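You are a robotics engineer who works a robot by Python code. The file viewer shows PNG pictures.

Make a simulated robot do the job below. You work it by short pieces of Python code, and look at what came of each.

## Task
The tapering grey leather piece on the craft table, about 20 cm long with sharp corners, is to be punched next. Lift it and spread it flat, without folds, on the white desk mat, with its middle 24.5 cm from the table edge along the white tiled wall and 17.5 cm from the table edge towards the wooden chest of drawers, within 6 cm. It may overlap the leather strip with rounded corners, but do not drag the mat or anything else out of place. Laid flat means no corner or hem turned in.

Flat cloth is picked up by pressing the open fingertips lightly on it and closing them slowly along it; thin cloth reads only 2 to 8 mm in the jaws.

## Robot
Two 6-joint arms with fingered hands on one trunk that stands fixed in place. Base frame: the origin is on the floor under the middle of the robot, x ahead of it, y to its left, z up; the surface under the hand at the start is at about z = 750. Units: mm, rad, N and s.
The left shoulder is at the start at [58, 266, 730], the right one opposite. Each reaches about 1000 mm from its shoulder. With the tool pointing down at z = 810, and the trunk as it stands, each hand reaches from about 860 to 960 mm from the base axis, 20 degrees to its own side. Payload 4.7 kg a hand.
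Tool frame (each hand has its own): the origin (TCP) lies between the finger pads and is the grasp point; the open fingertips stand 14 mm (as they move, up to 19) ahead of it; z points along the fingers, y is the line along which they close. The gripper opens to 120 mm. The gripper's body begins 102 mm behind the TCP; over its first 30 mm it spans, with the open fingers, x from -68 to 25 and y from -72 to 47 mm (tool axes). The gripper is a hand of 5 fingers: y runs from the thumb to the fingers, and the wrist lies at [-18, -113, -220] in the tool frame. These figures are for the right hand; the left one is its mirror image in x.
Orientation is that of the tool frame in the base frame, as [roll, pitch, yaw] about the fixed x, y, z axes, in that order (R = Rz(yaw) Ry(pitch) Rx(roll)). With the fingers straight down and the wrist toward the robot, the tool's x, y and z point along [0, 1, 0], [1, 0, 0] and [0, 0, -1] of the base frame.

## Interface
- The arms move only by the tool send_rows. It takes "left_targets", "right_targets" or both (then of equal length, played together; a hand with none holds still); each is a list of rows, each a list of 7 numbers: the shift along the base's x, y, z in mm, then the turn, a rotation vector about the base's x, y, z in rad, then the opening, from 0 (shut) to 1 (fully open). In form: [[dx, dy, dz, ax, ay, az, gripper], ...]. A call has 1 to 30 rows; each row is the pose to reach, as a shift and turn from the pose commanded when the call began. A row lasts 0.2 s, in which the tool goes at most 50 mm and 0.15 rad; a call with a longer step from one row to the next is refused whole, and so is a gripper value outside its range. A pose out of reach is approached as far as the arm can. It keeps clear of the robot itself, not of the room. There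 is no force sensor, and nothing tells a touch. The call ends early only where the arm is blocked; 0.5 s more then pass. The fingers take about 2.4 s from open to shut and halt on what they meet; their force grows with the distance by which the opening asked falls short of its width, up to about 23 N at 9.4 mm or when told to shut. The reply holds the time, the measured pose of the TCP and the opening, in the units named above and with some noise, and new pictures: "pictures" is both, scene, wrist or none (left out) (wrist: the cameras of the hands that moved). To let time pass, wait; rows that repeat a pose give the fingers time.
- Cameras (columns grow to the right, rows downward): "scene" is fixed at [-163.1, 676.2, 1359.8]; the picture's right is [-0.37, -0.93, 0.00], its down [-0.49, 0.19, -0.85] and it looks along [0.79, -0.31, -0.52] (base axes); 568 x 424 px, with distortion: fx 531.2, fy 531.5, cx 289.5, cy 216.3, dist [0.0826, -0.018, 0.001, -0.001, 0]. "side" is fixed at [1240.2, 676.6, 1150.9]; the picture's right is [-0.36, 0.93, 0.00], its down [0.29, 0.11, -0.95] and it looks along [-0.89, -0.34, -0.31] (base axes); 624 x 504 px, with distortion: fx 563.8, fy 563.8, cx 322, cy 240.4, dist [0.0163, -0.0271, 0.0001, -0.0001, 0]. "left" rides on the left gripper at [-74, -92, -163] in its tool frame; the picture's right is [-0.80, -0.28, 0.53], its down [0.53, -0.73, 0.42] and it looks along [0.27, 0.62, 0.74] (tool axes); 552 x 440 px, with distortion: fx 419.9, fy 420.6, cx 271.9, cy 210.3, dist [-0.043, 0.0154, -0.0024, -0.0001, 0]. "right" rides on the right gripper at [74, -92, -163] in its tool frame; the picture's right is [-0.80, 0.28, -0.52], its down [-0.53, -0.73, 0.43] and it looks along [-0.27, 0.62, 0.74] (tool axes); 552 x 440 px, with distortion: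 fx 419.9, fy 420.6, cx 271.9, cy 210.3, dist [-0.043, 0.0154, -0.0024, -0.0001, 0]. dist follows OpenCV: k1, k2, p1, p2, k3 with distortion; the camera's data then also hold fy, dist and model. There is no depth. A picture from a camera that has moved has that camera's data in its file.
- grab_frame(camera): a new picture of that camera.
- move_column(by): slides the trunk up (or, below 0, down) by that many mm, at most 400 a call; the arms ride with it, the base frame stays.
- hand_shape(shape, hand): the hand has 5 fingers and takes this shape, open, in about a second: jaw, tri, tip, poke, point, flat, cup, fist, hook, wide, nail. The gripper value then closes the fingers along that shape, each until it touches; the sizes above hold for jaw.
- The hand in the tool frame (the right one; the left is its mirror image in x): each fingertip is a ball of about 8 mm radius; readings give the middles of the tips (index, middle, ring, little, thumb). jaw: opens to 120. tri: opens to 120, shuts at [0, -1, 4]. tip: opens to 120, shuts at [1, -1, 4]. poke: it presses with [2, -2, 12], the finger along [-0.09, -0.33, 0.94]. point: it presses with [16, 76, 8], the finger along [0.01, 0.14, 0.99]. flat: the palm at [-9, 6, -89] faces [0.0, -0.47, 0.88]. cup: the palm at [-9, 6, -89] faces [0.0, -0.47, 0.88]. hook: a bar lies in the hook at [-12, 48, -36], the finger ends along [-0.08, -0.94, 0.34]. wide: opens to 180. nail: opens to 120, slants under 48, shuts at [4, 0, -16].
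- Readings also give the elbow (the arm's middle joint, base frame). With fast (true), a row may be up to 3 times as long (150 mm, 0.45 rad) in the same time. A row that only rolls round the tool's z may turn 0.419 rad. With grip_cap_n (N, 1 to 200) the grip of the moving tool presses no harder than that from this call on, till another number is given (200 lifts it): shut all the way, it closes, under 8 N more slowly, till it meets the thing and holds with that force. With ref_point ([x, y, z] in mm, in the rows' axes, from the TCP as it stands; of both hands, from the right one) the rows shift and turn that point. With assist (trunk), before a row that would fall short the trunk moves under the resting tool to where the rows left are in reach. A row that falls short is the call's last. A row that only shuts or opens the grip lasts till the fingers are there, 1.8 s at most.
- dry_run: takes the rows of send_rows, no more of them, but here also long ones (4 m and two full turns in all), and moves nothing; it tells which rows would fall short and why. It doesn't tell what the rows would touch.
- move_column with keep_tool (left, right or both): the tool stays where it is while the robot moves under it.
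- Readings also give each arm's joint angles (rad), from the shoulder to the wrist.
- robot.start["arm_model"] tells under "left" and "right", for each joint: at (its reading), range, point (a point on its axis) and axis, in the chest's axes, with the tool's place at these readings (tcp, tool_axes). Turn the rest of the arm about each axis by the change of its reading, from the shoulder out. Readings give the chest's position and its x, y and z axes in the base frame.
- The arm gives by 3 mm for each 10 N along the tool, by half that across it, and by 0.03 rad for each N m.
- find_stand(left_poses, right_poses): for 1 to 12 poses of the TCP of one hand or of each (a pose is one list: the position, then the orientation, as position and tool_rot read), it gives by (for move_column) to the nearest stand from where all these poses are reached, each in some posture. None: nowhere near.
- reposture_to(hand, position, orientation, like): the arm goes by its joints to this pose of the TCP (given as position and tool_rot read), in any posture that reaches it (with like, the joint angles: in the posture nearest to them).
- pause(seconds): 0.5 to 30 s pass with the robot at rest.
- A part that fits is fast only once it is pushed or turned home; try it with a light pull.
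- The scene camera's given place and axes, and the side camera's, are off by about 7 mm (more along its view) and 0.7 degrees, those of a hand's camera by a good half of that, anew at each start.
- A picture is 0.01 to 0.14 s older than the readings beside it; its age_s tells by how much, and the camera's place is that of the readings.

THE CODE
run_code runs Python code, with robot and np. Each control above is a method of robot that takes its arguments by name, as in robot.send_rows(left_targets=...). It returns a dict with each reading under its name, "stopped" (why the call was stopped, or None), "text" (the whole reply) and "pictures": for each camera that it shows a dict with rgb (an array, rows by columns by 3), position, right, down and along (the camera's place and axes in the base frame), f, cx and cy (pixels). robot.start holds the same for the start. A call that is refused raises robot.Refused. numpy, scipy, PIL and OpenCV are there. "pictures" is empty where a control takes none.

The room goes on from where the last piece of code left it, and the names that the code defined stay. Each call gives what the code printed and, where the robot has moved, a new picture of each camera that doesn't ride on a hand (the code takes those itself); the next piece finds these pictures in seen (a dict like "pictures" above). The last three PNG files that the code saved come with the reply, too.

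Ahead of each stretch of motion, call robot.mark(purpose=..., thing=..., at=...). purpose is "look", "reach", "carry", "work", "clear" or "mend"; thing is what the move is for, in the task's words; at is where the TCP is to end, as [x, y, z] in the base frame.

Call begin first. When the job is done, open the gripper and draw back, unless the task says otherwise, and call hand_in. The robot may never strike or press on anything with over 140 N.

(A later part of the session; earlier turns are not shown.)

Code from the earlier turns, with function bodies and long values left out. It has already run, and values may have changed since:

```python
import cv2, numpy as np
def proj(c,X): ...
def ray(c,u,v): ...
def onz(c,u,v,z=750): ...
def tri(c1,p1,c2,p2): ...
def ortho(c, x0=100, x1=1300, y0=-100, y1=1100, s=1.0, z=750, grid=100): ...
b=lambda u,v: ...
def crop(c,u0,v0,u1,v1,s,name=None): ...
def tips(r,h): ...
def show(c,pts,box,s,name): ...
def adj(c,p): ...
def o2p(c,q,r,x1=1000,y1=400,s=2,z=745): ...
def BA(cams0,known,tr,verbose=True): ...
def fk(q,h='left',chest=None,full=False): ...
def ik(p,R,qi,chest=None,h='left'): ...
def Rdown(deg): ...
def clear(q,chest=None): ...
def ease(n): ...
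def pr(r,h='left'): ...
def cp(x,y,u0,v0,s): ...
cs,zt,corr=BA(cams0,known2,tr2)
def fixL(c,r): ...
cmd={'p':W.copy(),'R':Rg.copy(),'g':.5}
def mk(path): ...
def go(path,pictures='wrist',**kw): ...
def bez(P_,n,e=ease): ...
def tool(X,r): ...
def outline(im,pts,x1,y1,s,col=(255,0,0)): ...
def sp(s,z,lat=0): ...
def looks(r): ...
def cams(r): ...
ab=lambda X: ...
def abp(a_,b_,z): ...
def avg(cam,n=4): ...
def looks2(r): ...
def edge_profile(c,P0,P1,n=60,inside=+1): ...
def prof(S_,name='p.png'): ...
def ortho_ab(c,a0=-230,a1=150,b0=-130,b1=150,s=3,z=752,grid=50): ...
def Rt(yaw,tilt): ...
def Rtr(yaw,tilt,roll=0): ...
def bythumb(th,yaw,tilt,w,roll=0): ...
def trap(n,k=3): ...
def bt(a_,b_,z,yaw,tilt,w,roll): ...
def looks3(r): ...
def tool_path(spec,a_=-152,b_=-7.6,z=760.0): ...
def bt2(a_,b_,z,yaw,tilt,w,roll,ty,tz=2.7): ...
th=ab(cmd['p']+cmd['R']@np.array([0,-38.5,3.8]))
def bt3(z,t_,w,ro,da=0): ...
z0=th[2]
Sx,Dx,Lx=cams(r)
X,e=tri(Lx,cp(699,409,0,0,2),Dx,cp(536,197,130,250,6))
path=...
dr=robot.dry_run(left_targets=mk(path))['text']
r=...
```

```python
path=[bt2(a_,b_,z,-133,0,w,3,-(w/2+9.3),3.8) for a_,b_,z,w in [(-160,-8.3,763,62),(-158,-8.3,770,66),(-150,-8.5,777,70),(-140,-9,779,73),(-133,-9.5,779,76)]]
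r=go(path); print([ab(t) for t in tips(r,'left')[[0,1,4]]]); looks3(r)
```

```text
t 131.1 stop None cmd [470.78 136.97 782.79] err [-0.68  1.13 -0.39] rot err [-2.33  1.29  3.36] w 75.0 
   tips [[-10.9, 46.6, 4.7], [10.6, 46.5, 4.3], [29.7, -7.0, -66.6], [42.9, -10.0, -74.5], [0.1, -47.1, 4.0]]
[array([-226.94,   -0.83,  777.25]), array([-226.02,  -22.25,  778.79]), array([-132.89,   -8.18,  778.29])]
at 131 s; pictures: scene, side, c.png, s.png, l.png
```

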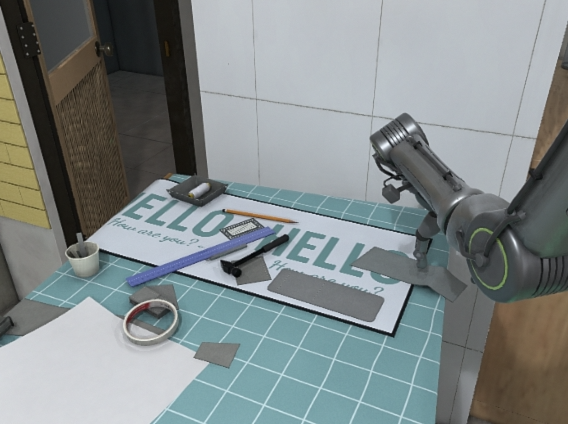

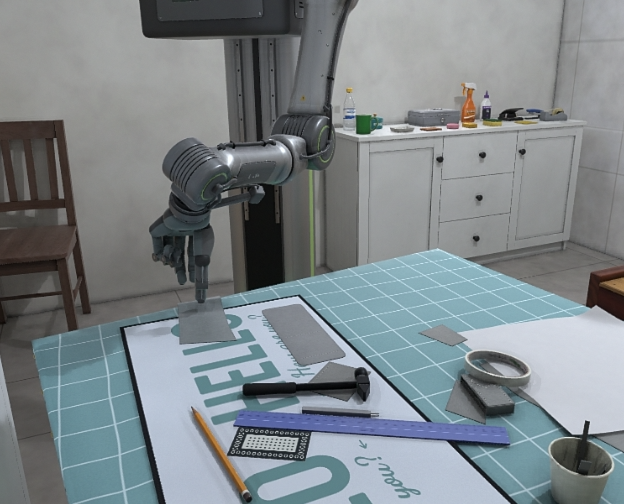

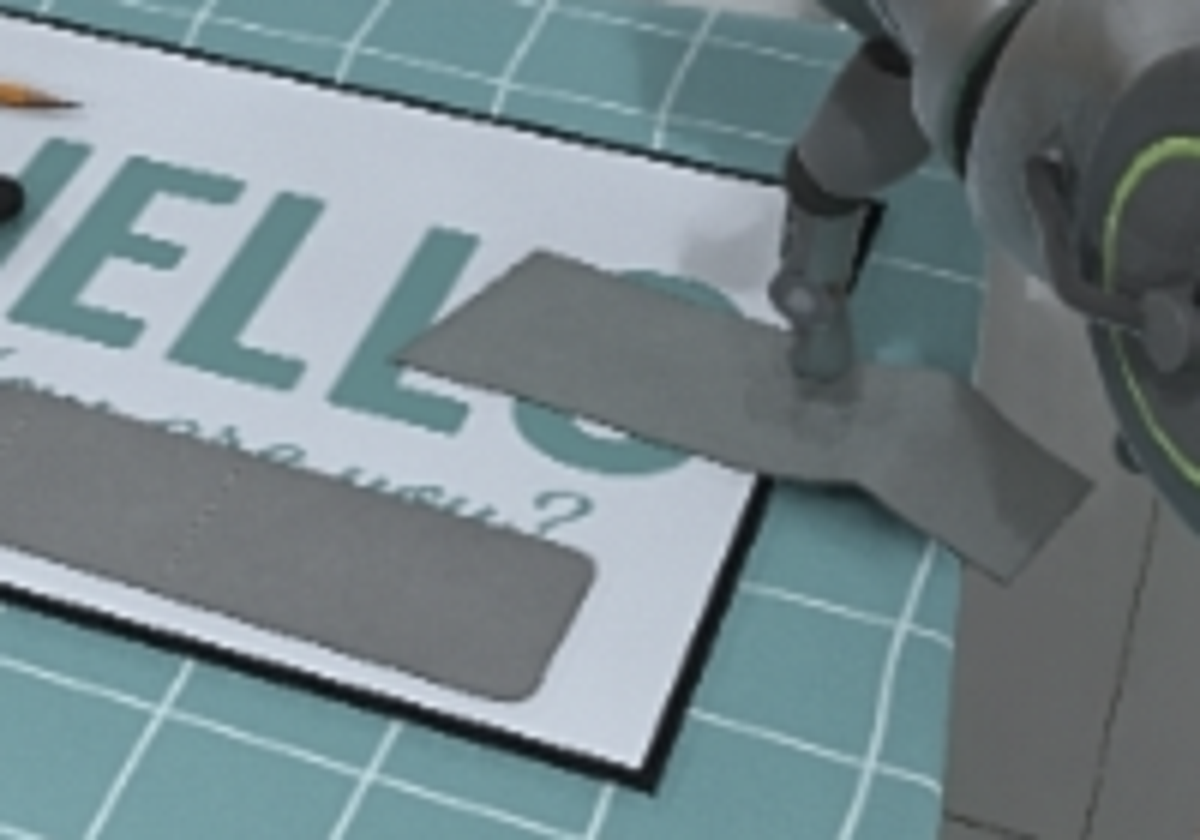

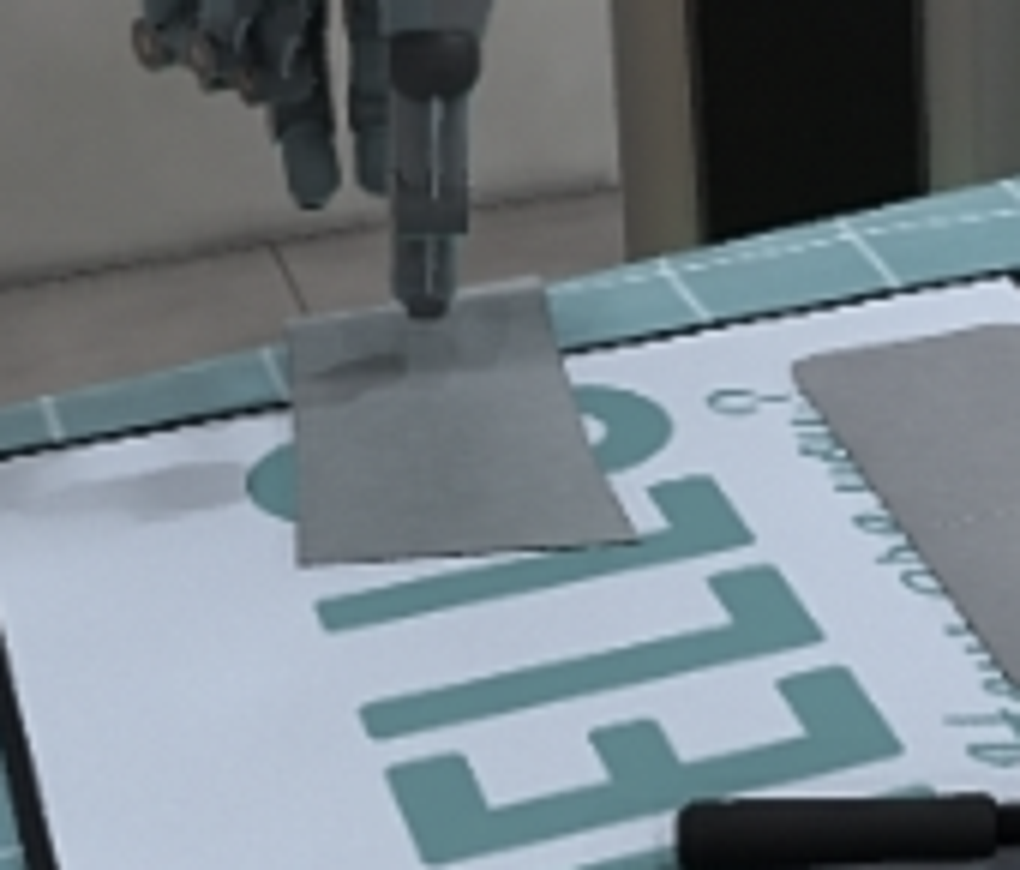

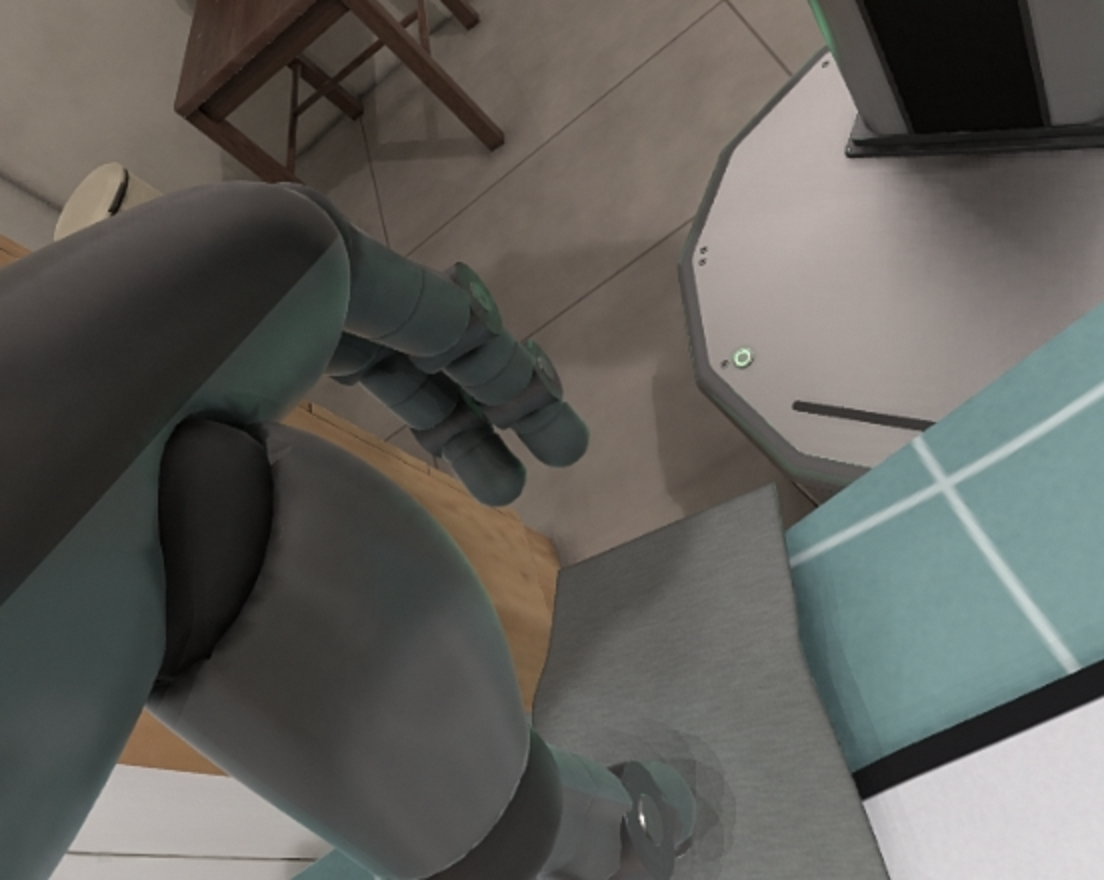

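```python
Sx,Dx,Lx=cams(r)
for n,l,s in [('nearB',(775,483),(1006,584)),('nearA',(559,569),(1094,485)),('crestB',(801,648),(858,483)),('crestA',(531,715),(950,373))]:
    X,e=tri(Lx,cp(*l,0,0,2),Sx,cp(*s,285,205,6)); print(n,ab(X),np.array(e))
for n,s in [('farB',(388,362)),('farA',(540,250))]: print(n,ab(onz(Sx,*cp(*s,285,205,6),752.5)))
nB=onz(Sx,*cp(1006,584,285,205,6),745); fB=onz(Sx,*cp(388,362,285,205,6),752.5); nB[2]=752.5
nB=tri(Lx,cp(775,483,0,0,2),Sx,cp(1006,584,285,205,6))[0]; nB[2]=752.5
nA=tri(Lx,cp(559,569,0,0,2),Sx,cp(1094,485,285,205,6))[0]; nA[2]=752.5; fA=onz(Sx,*cp(540,250,285,205,6),752.5)
prof(adj(avg('scene'),corr['S']))
```

```text
nearB [-200.34   37.29  746.44] [2.39 2.39]
nearA [-216.05  -32.85  737.82] [2.76 2.76]
crestB [-154.74   28.62  761.83] [2.42 2.42]
crestA [-169.29  -39.98  761.35] [3.22 3.22]
farB [ -3.75  16.93 752.5 ]
farA [-29.85 -63.49 752.5 ]
at 131 s; pictures: p.png
```

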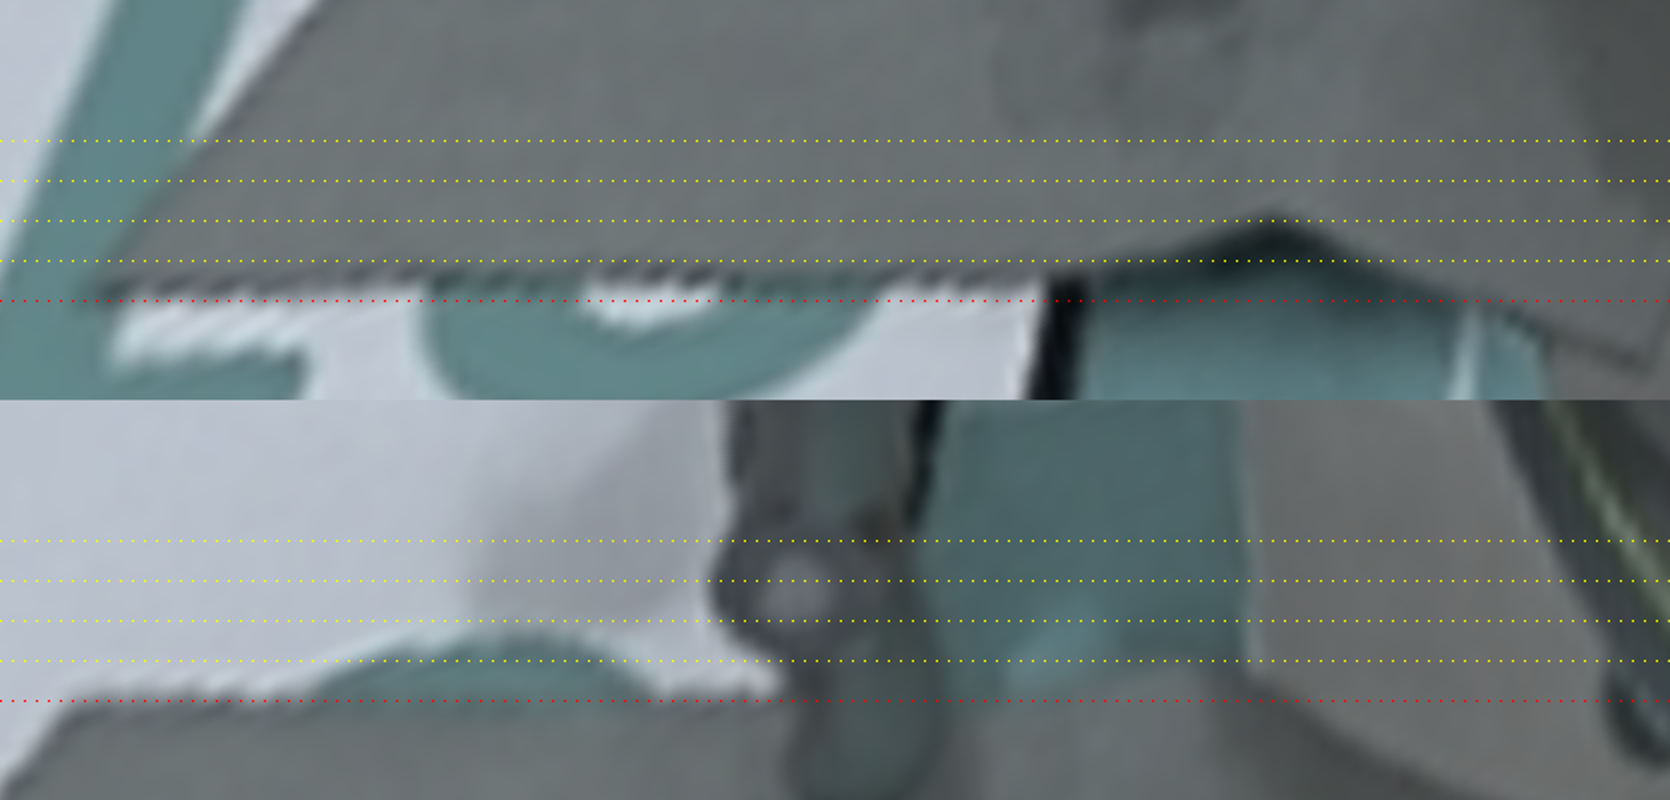

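```python
def bt4(a_,z,t_,w,ro,b_=-8.5,yaw=-143): return bt2(a_,b_,z,yaw,t_,w,ro,-(w/2+9.3),3.8)
path=[bt4(a_,z,t_,w,ro,yaw=yw) for a_,z,t_,w,ro,yw in [(-135.5,778,2,76,3,-135),(-141,774,6,76,4,-139),(-145,767,10,76,4.5,-142),(-146,761,13,76,5,-143),(-146,757.6,15,76,5,-143),(-143,757.4,17,76,5,-143),(-139.5,757.2,18,76,5,-143)]]
dr=robot.dry_run(left_targets=mk(path))['text']; print(dr)
if dr.startswith('every row'):
    r=go(path); print([ab(t) for t in tips(r,'left')[[0,1,4]]]); looks3(r)
```

```text
left hand would fall short: row 5, 6, 7 (row 5: the arm would meet the robot's body; short by 6.0 mm and 0.035 rad; no clear posture reaches the last pose from here; it does with the tool turned by [-0.192, -0.157, -0.087] rad about the base axes; with assist the robot looks for a place from which the rows are in reach)
left fingertips at the last pose, as now bent (base frame): [[421.0, 125.0, 726.0], [433.0, 108.0, 729.0], [465.0, 114.0, 814.0], [471.0, 104.0, 823.0], [498.0, 169.0, 757.0]]
at 131 s; pictures: scene, side
```

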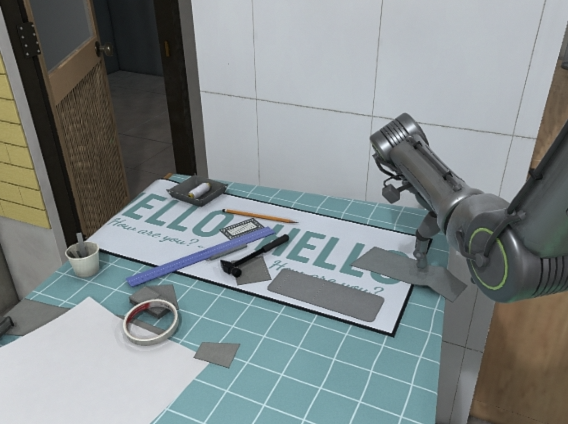

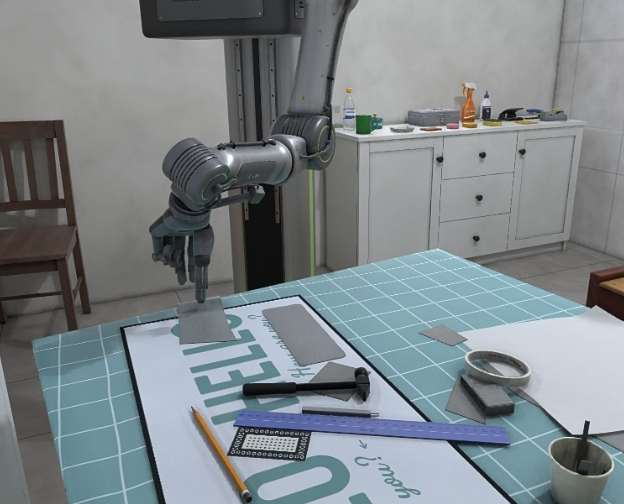

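```python
path=[bt4(a_,z,t_,w,ro,yaw=yw) for a_,z,t_,w,ro,yw in [(-135.5,778,1.5,72,3.5,-135),(-141,774,4.5,70,4.5,-138),(-145,767,8,70,5.5,-141),(-146,761,10.5,70,6.5,-142),(-146,757.8,12,70,7,-142),(-143,757.5,13.5,70,7,-142),(-139,757.3,14.5,70,7,-142)]]
dr=robot.dry_run(left_targets=mk(path))['text']; print(dr)
if dr.startswith('every row'):
    r=go(path); print([ab(t) for t in tips(r,'left')[[0,1,4]]]); looks3(r)
```

```text
every row is in reach
left fingertips at the last pose, as now bent (base frame): [[423.0, 125.0, 732.0], [435.0, 108.0, 736.0], [469.0, 120.0, 819.0], [476.0, 110.0, 828.0], [500.0, 171.0, 758.0]]
t 132.9 stop None cmd [463.41 141.27 749.86] err [-0.71 -0.47  0.84] rot err [ 0.4  -1.8   0.51] w 69.6 
   tips [[-9.5, 43.7, 4.4], [9.8, 44.0, 5.3], [29.7, -7.0, -66.6], [42.9, -10.0, -74.5], [-0.5, -44.2, 3.1]]
[array([-222.8 ,   11.25,  734.33]), array([-225.79,   -7.79,  735.69]), array([-140.02,   -7.69,  758.8 ])]
at 133 s; pictures: scene, side, c.png, s.png, l.png
```

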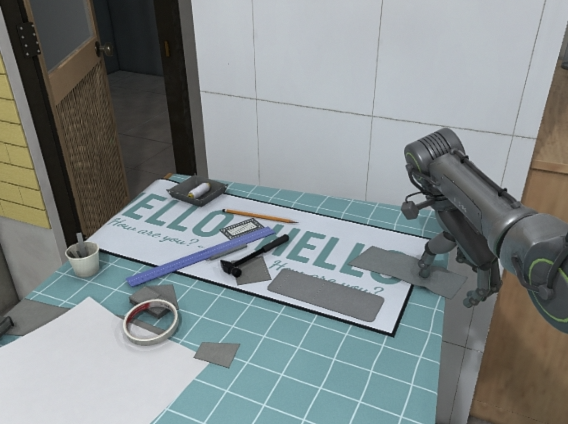

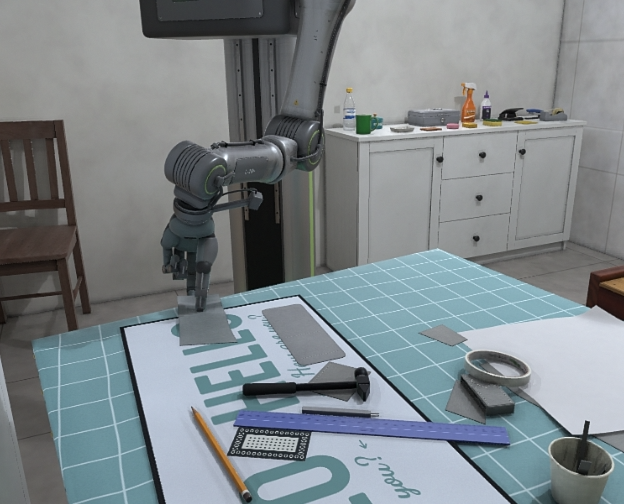

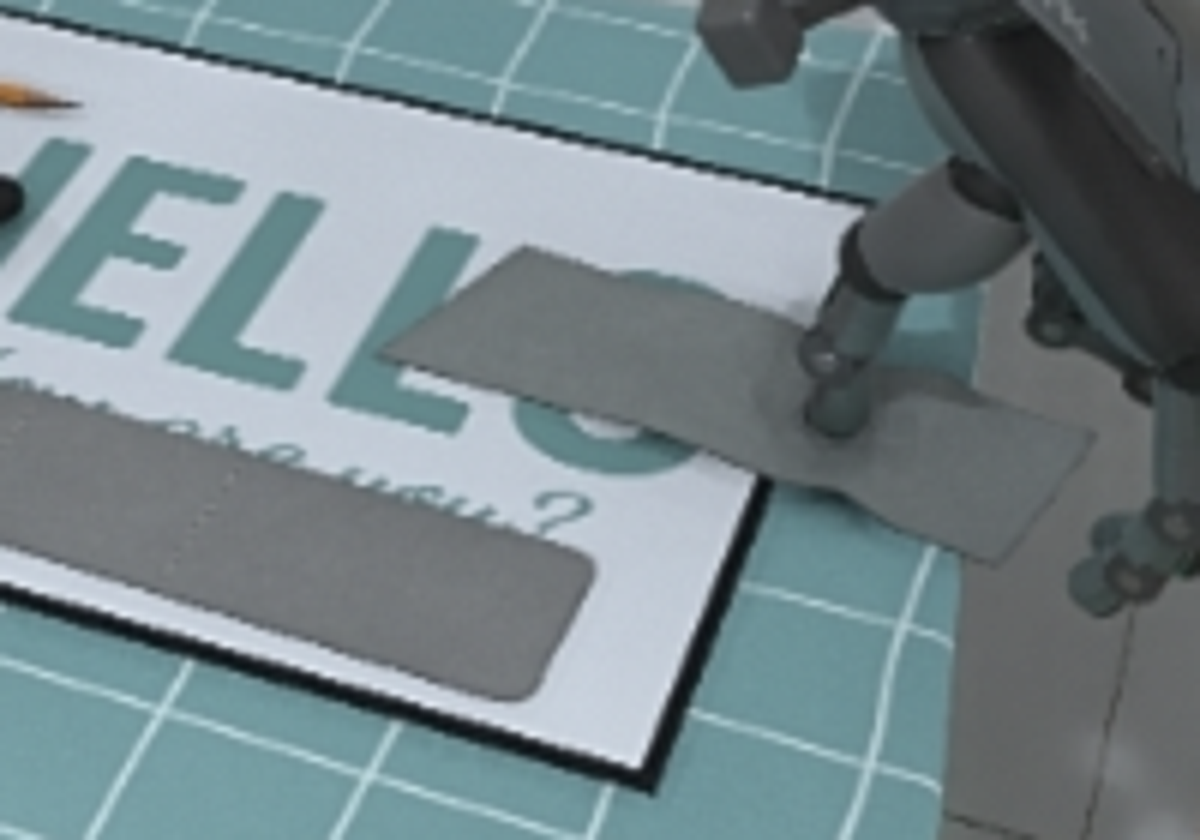

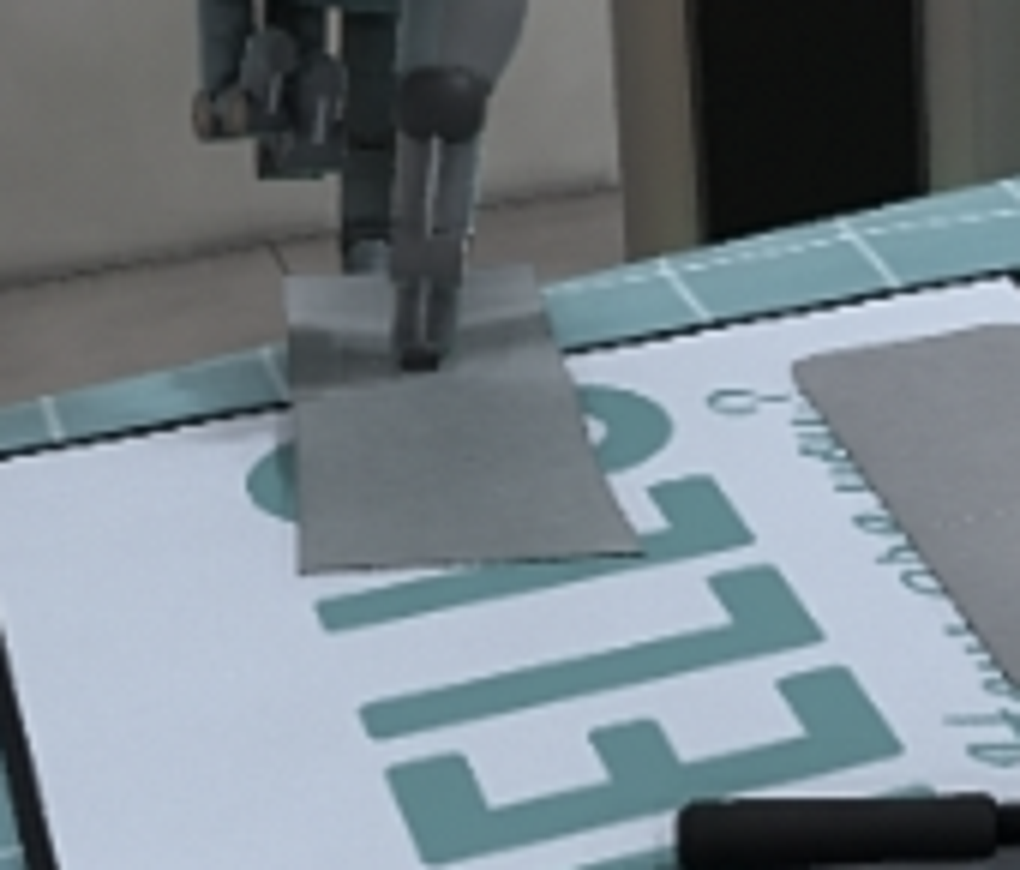

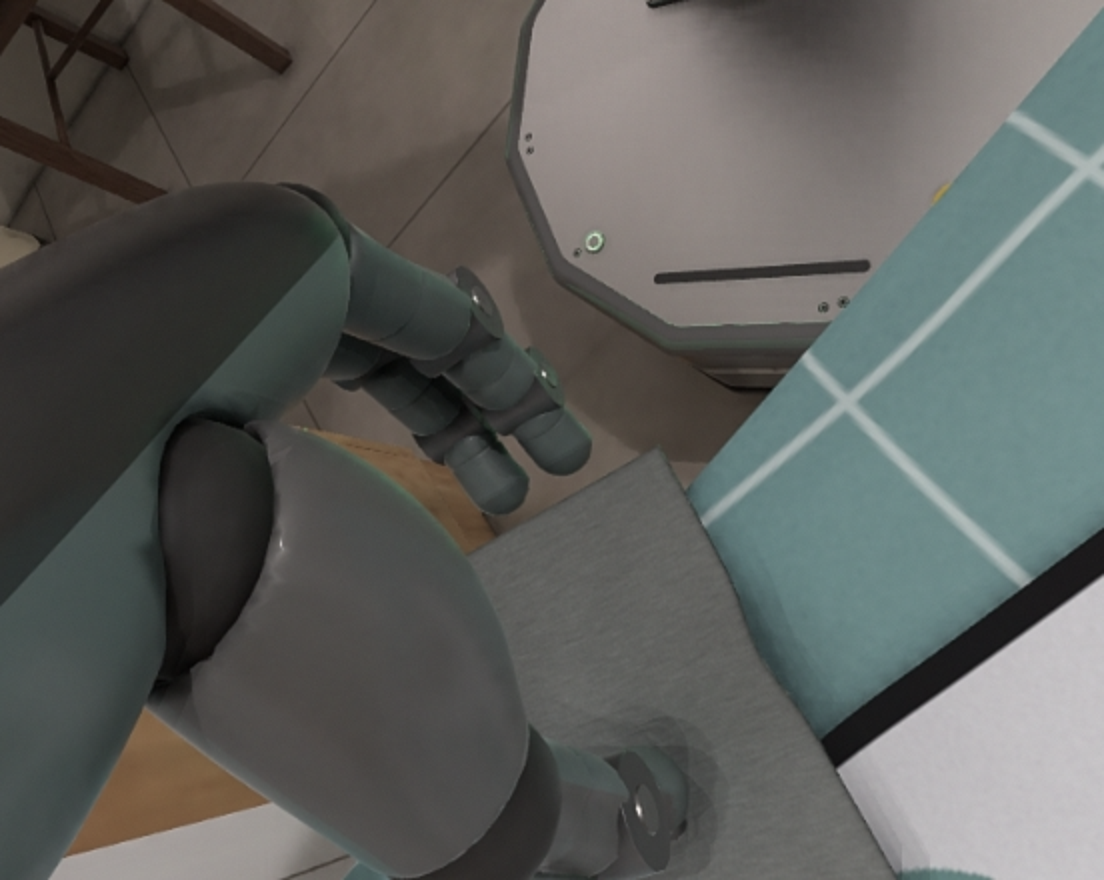

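```python
Sx,Dx,Lx=cams(r)
X,e=tri(Lx,cp(660,448,0,0,2),Sx,cp(997,567,285,205,6)); print('nearB',ab(X),e)
X,e=tri(Dx,cp(283,277,130,250,6),Sx,cp(1098,433,285,205,6)); print('nearA',ab(X),e)
path=[bt4(-139,z,t_,w,ro,yaw=-142) for z,t_,w,ro in [(757.2,15,62,7),(757.2,15,54,6.5),(757.4,13,49,6),(757.8,9,46,5),(758.3,5,44,4),(758.8,1,41,3),(759.2,-2,36,2),(759.3,-3.5,29,1.5),(759.3,-4,23,1.5)]]
dr=robot.dry_run(left_targets=mk(path))['text']; print(dr)
if dr.startswith('every row'):
    r=go(path); print([ab(t) for t in tips(r,'left')[[0,1,4]]]); looks3(r)
```

```text
nearB [-196.8    36.44  750.45] [np.float64(1.9595339966284924), np.float64(1.9595339966284102)]
nearA [-212.49  -34.61  753.44] [np.float64(0.18195022652861953), np.float64(0.1819502265285948)]
every row is in reach
left fingertips at the last pose, as now bent (base frame): [[441.0, 137.0, 762.0], [454.0, 122.0, 763.0], [509.0, 142.0, 830.0], [519.0, 134.0, 839.0], [517.0, 184.0, 758.0]]
t 136.3 stop None cmd [482.03 155.36 764.54] err [1.27 2.14 1.06] rot err [-2.23  3.02  1.65] w 14.7 
   tips [[-10.1, 16.0, 5.2], [10.4, 15.8, 3.9], [29.9, -7.8, -70.2], [43.3, -10.2, -76.7], [-0.5, -12.3, 1.7]]
[array([-171.95,    6.57,  761.33]), array([-174.07,  -13.78,  763.14]), array([-144.8 ,   -6.29,  762.99])]
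at 136 s; pictures: scene, side, c.png, s.png, l.png
```

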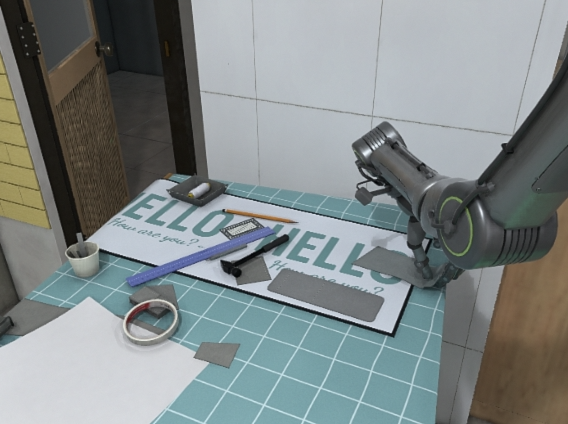

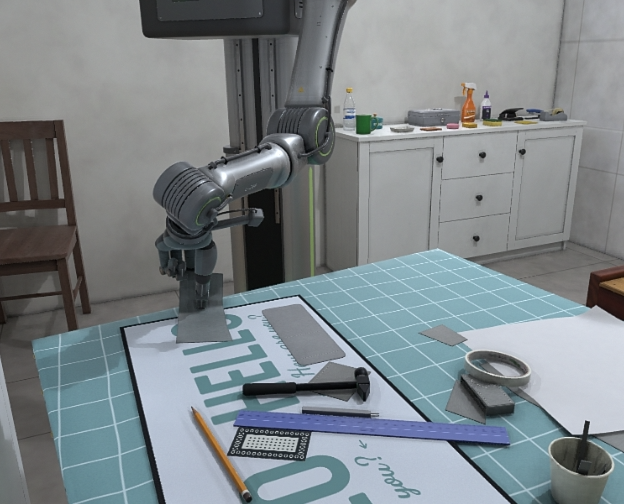

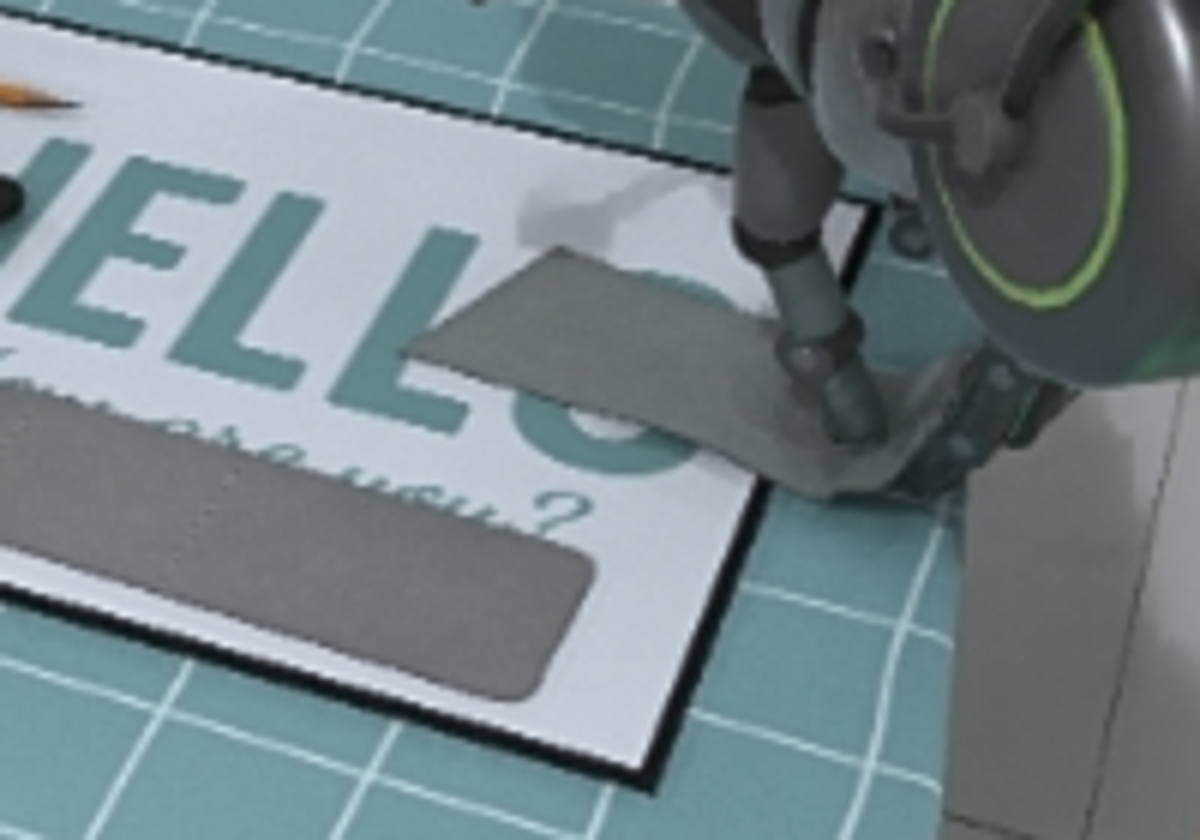

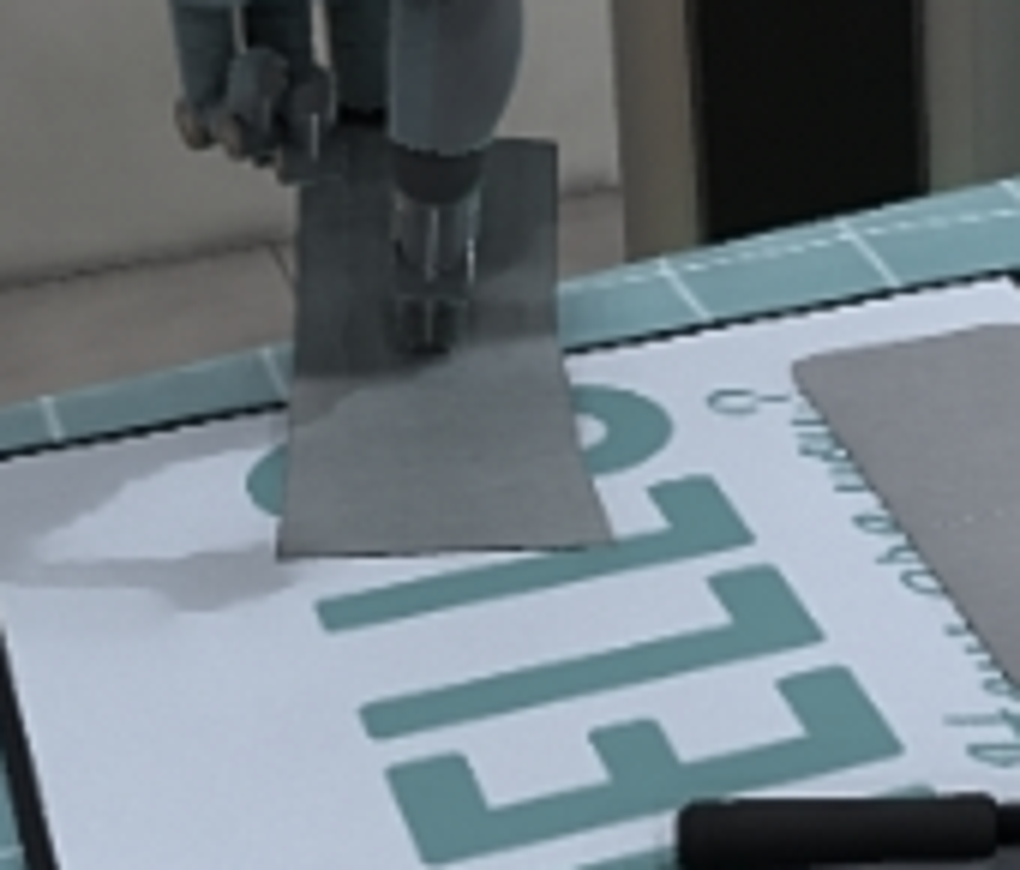

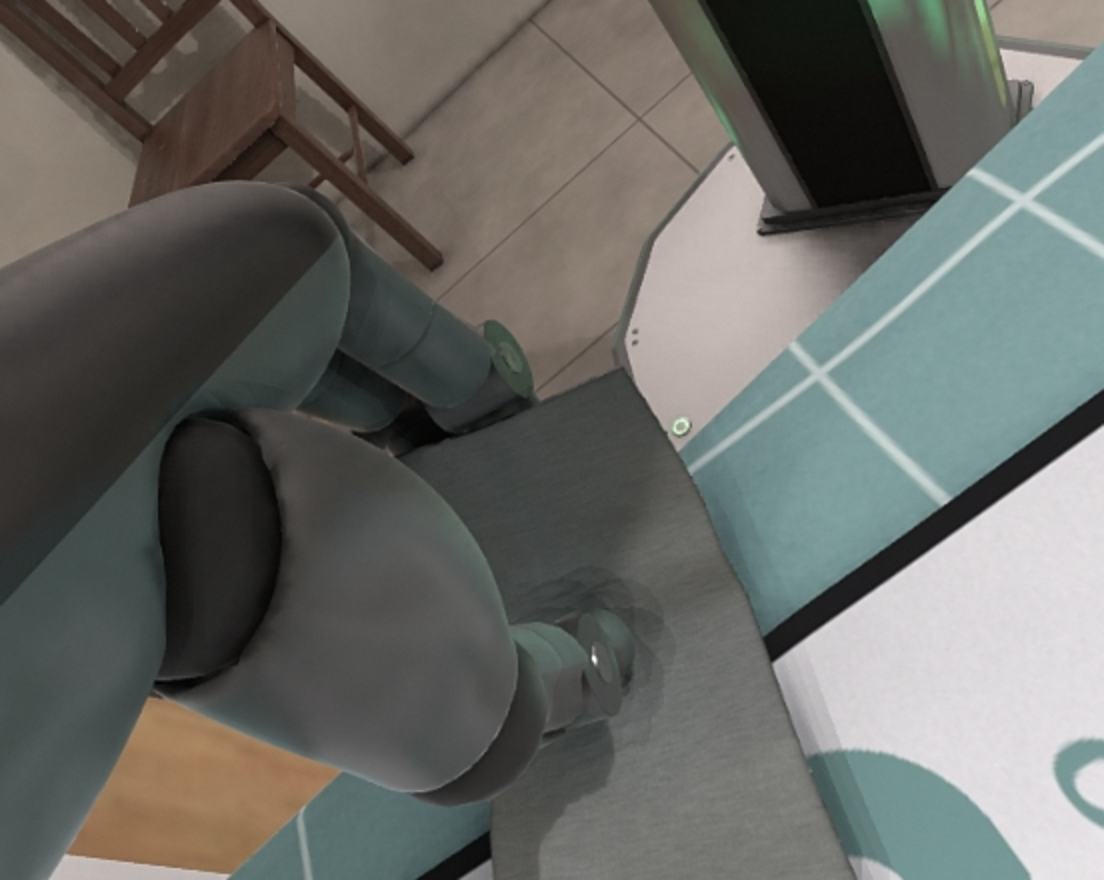

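```python
path=[bt4(-139.5,z,t_,w,ro,yaw=-142) for z,t_,w,ro in [(759.3,-4.5,18,1.5),(759.3,-4.5,13,1.5),(759.3,-4.5,9,1.5)]]
r=go(path); print([ab(t) for t in tips(r,'left')[[0,1,4]]]); looks3(r)
crop(avg('scene'),385,245,460,305,14,'c.png')
```

```text
t 138.6 stop None cmd [487.21 159.33 764.17] err [0.19 0.87 0.83] rot err [ 3.15 -3.85  1.65] w 5.2 
   tips [[-10.0, 11.3, 5.0], [10.2, 11.1, 3.7], [29.3, -7.3, -73.1], [43.5, -9.6, -80.1], [-0.3, -7.6, 1.8]]
[array([-162.48,    4.92,  760.59]), array([-164.57,  -15.13,  762.39]), array([-144.67,   -6.92,  762.64])]
at 139 s; pictures: scene, side, s.png, l.png, c.png
```

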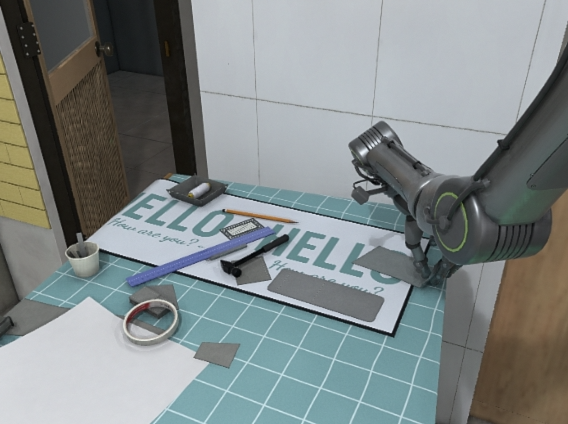

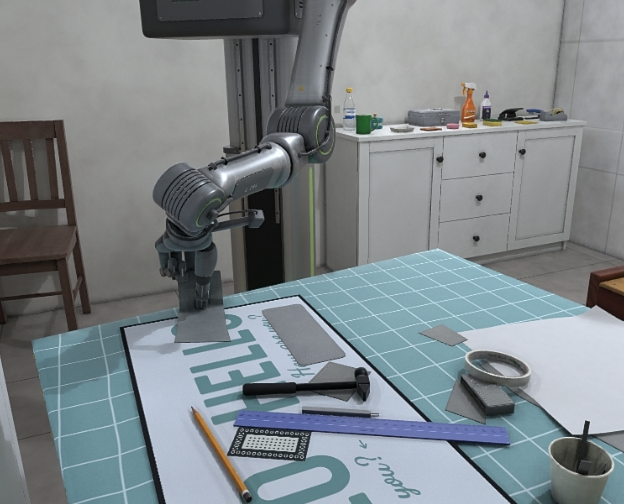

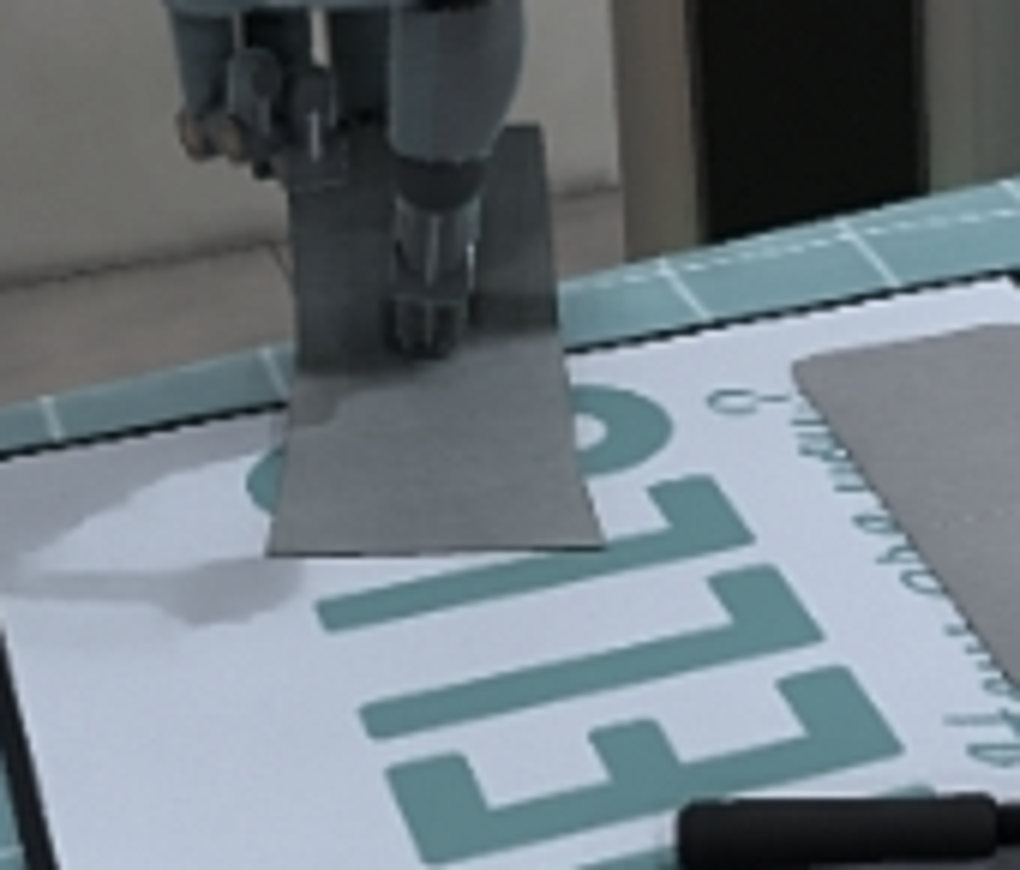

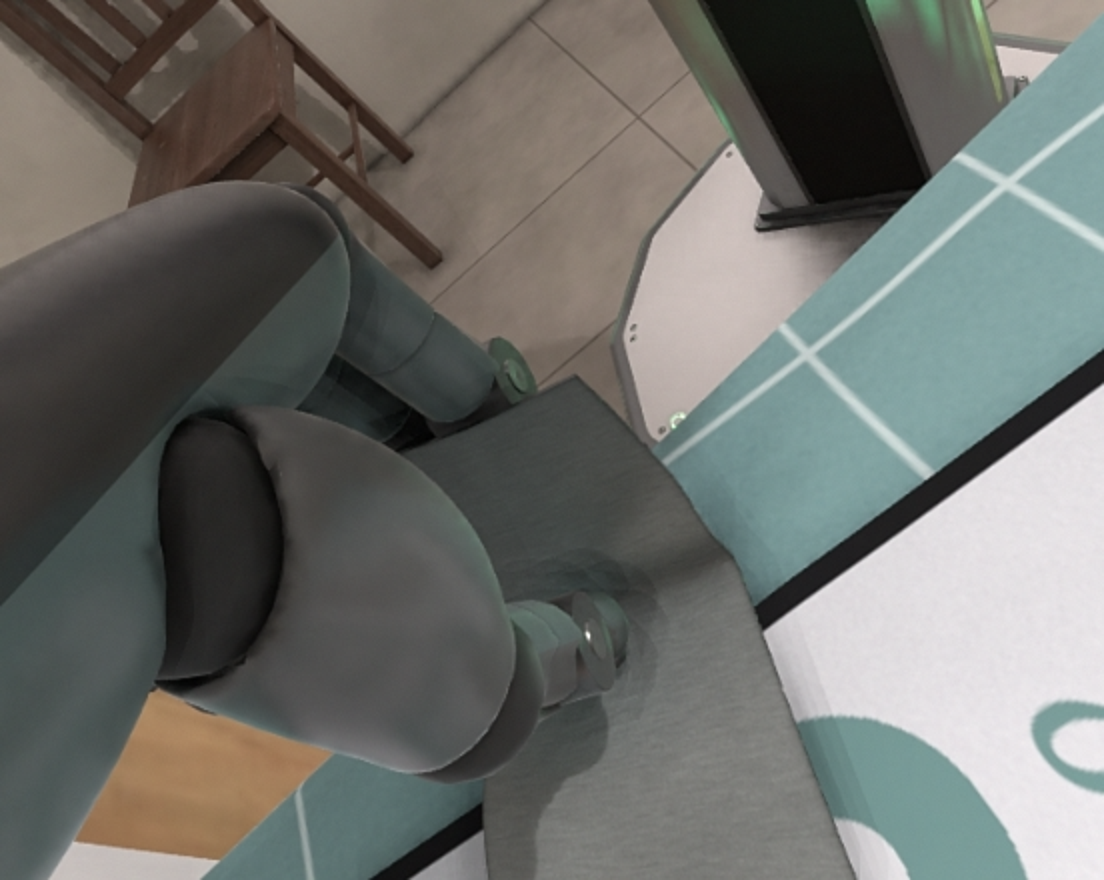

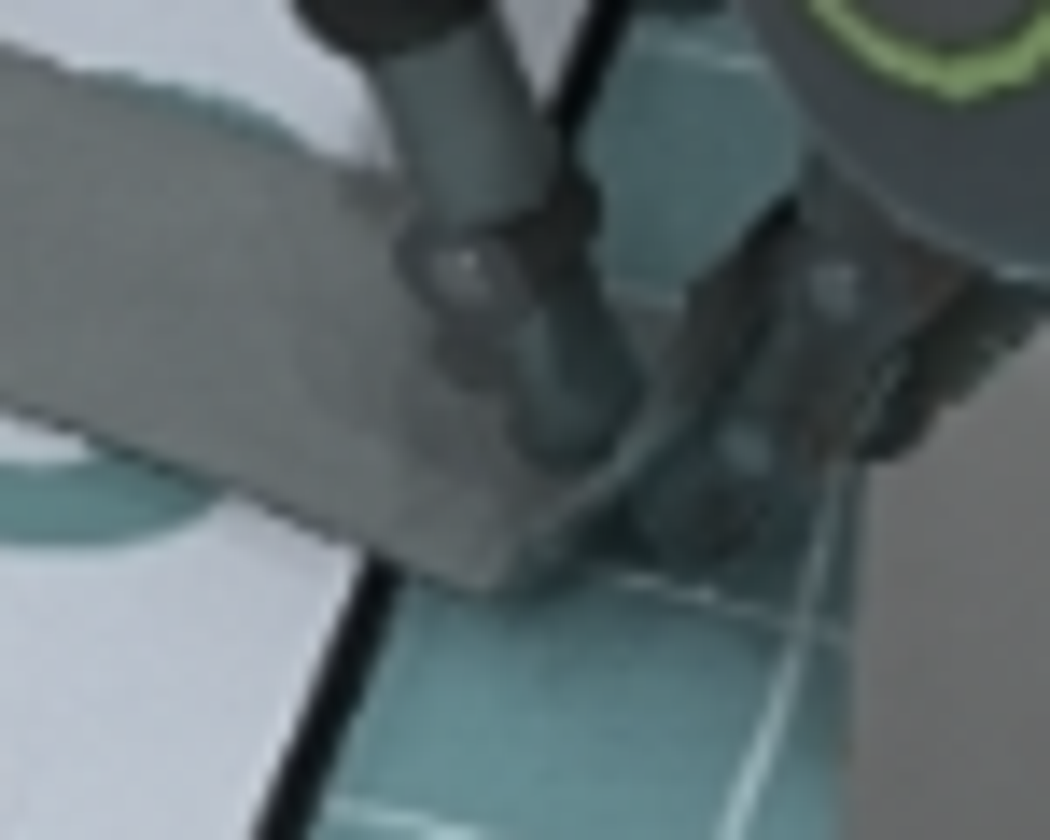

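```python
Sx,Dx,Lx=cams(r)
cB,e=tri(Lx,cp(577,375,0,0,2),Dx,cp(540,126,130,250,6)); print('nearB',ab(cB),e, tool(cB,r))
fB=onz(Sx,*cp(402,355,285,205,6),752.5); print('farB',ab(fB), ab(onz(Dx,*cp(605,547,130,250,6),752.5)), 'farA',ab(onz(Dx,*cp(267,553,130,250,6),752.5)))
def onplane(c,uv,P0,P1):
    n=np.cross(P1-P0,[0,0,1.]); d=ray(c,*uv); t=(P0-c['position'])@n/(d@n); return c['position']+t*d
im=crop(avg('left'),260,170,420,380,6,'l.png'); crop(avg('side'),170,262,240,345,12,'s.png')
for l,s in [((650,443),(549,210)),((690,495),(553,262)),((733,552),(557,325)),((757,618),(565,355))]:
    X,e=tri(Lx,cp(*l,0,0,2),Dx,cp(*s,130,250,6)); print(ab(X),np.array(e),np.linalg.norm(X-cB))
```

```text
nearB [-160.09   32.64  809.56] [np.float64(1.2252225275328759), np.float64(1.2252225275328341)] [-36.52  15.85 -44.48]
farB [ -6.62  11.57 752.5 ] [ -6.93   7.71 752.5 ] farA [-39.93 -70.09 752.5 ]
[-157.6    33.08  784.06] [1.06 1.06] 25.621535314167453
[-151.09   31.86  770.32] [0.87 0.87] 40.25952172598611
[-143.93   30.25  753.57] [0.74 0.74] 58.31685794421461
[-128.39   27.4   751.41] [1.76 1.76] 66.43021745196164
at 139 s; pictures: l.png, s.png
```

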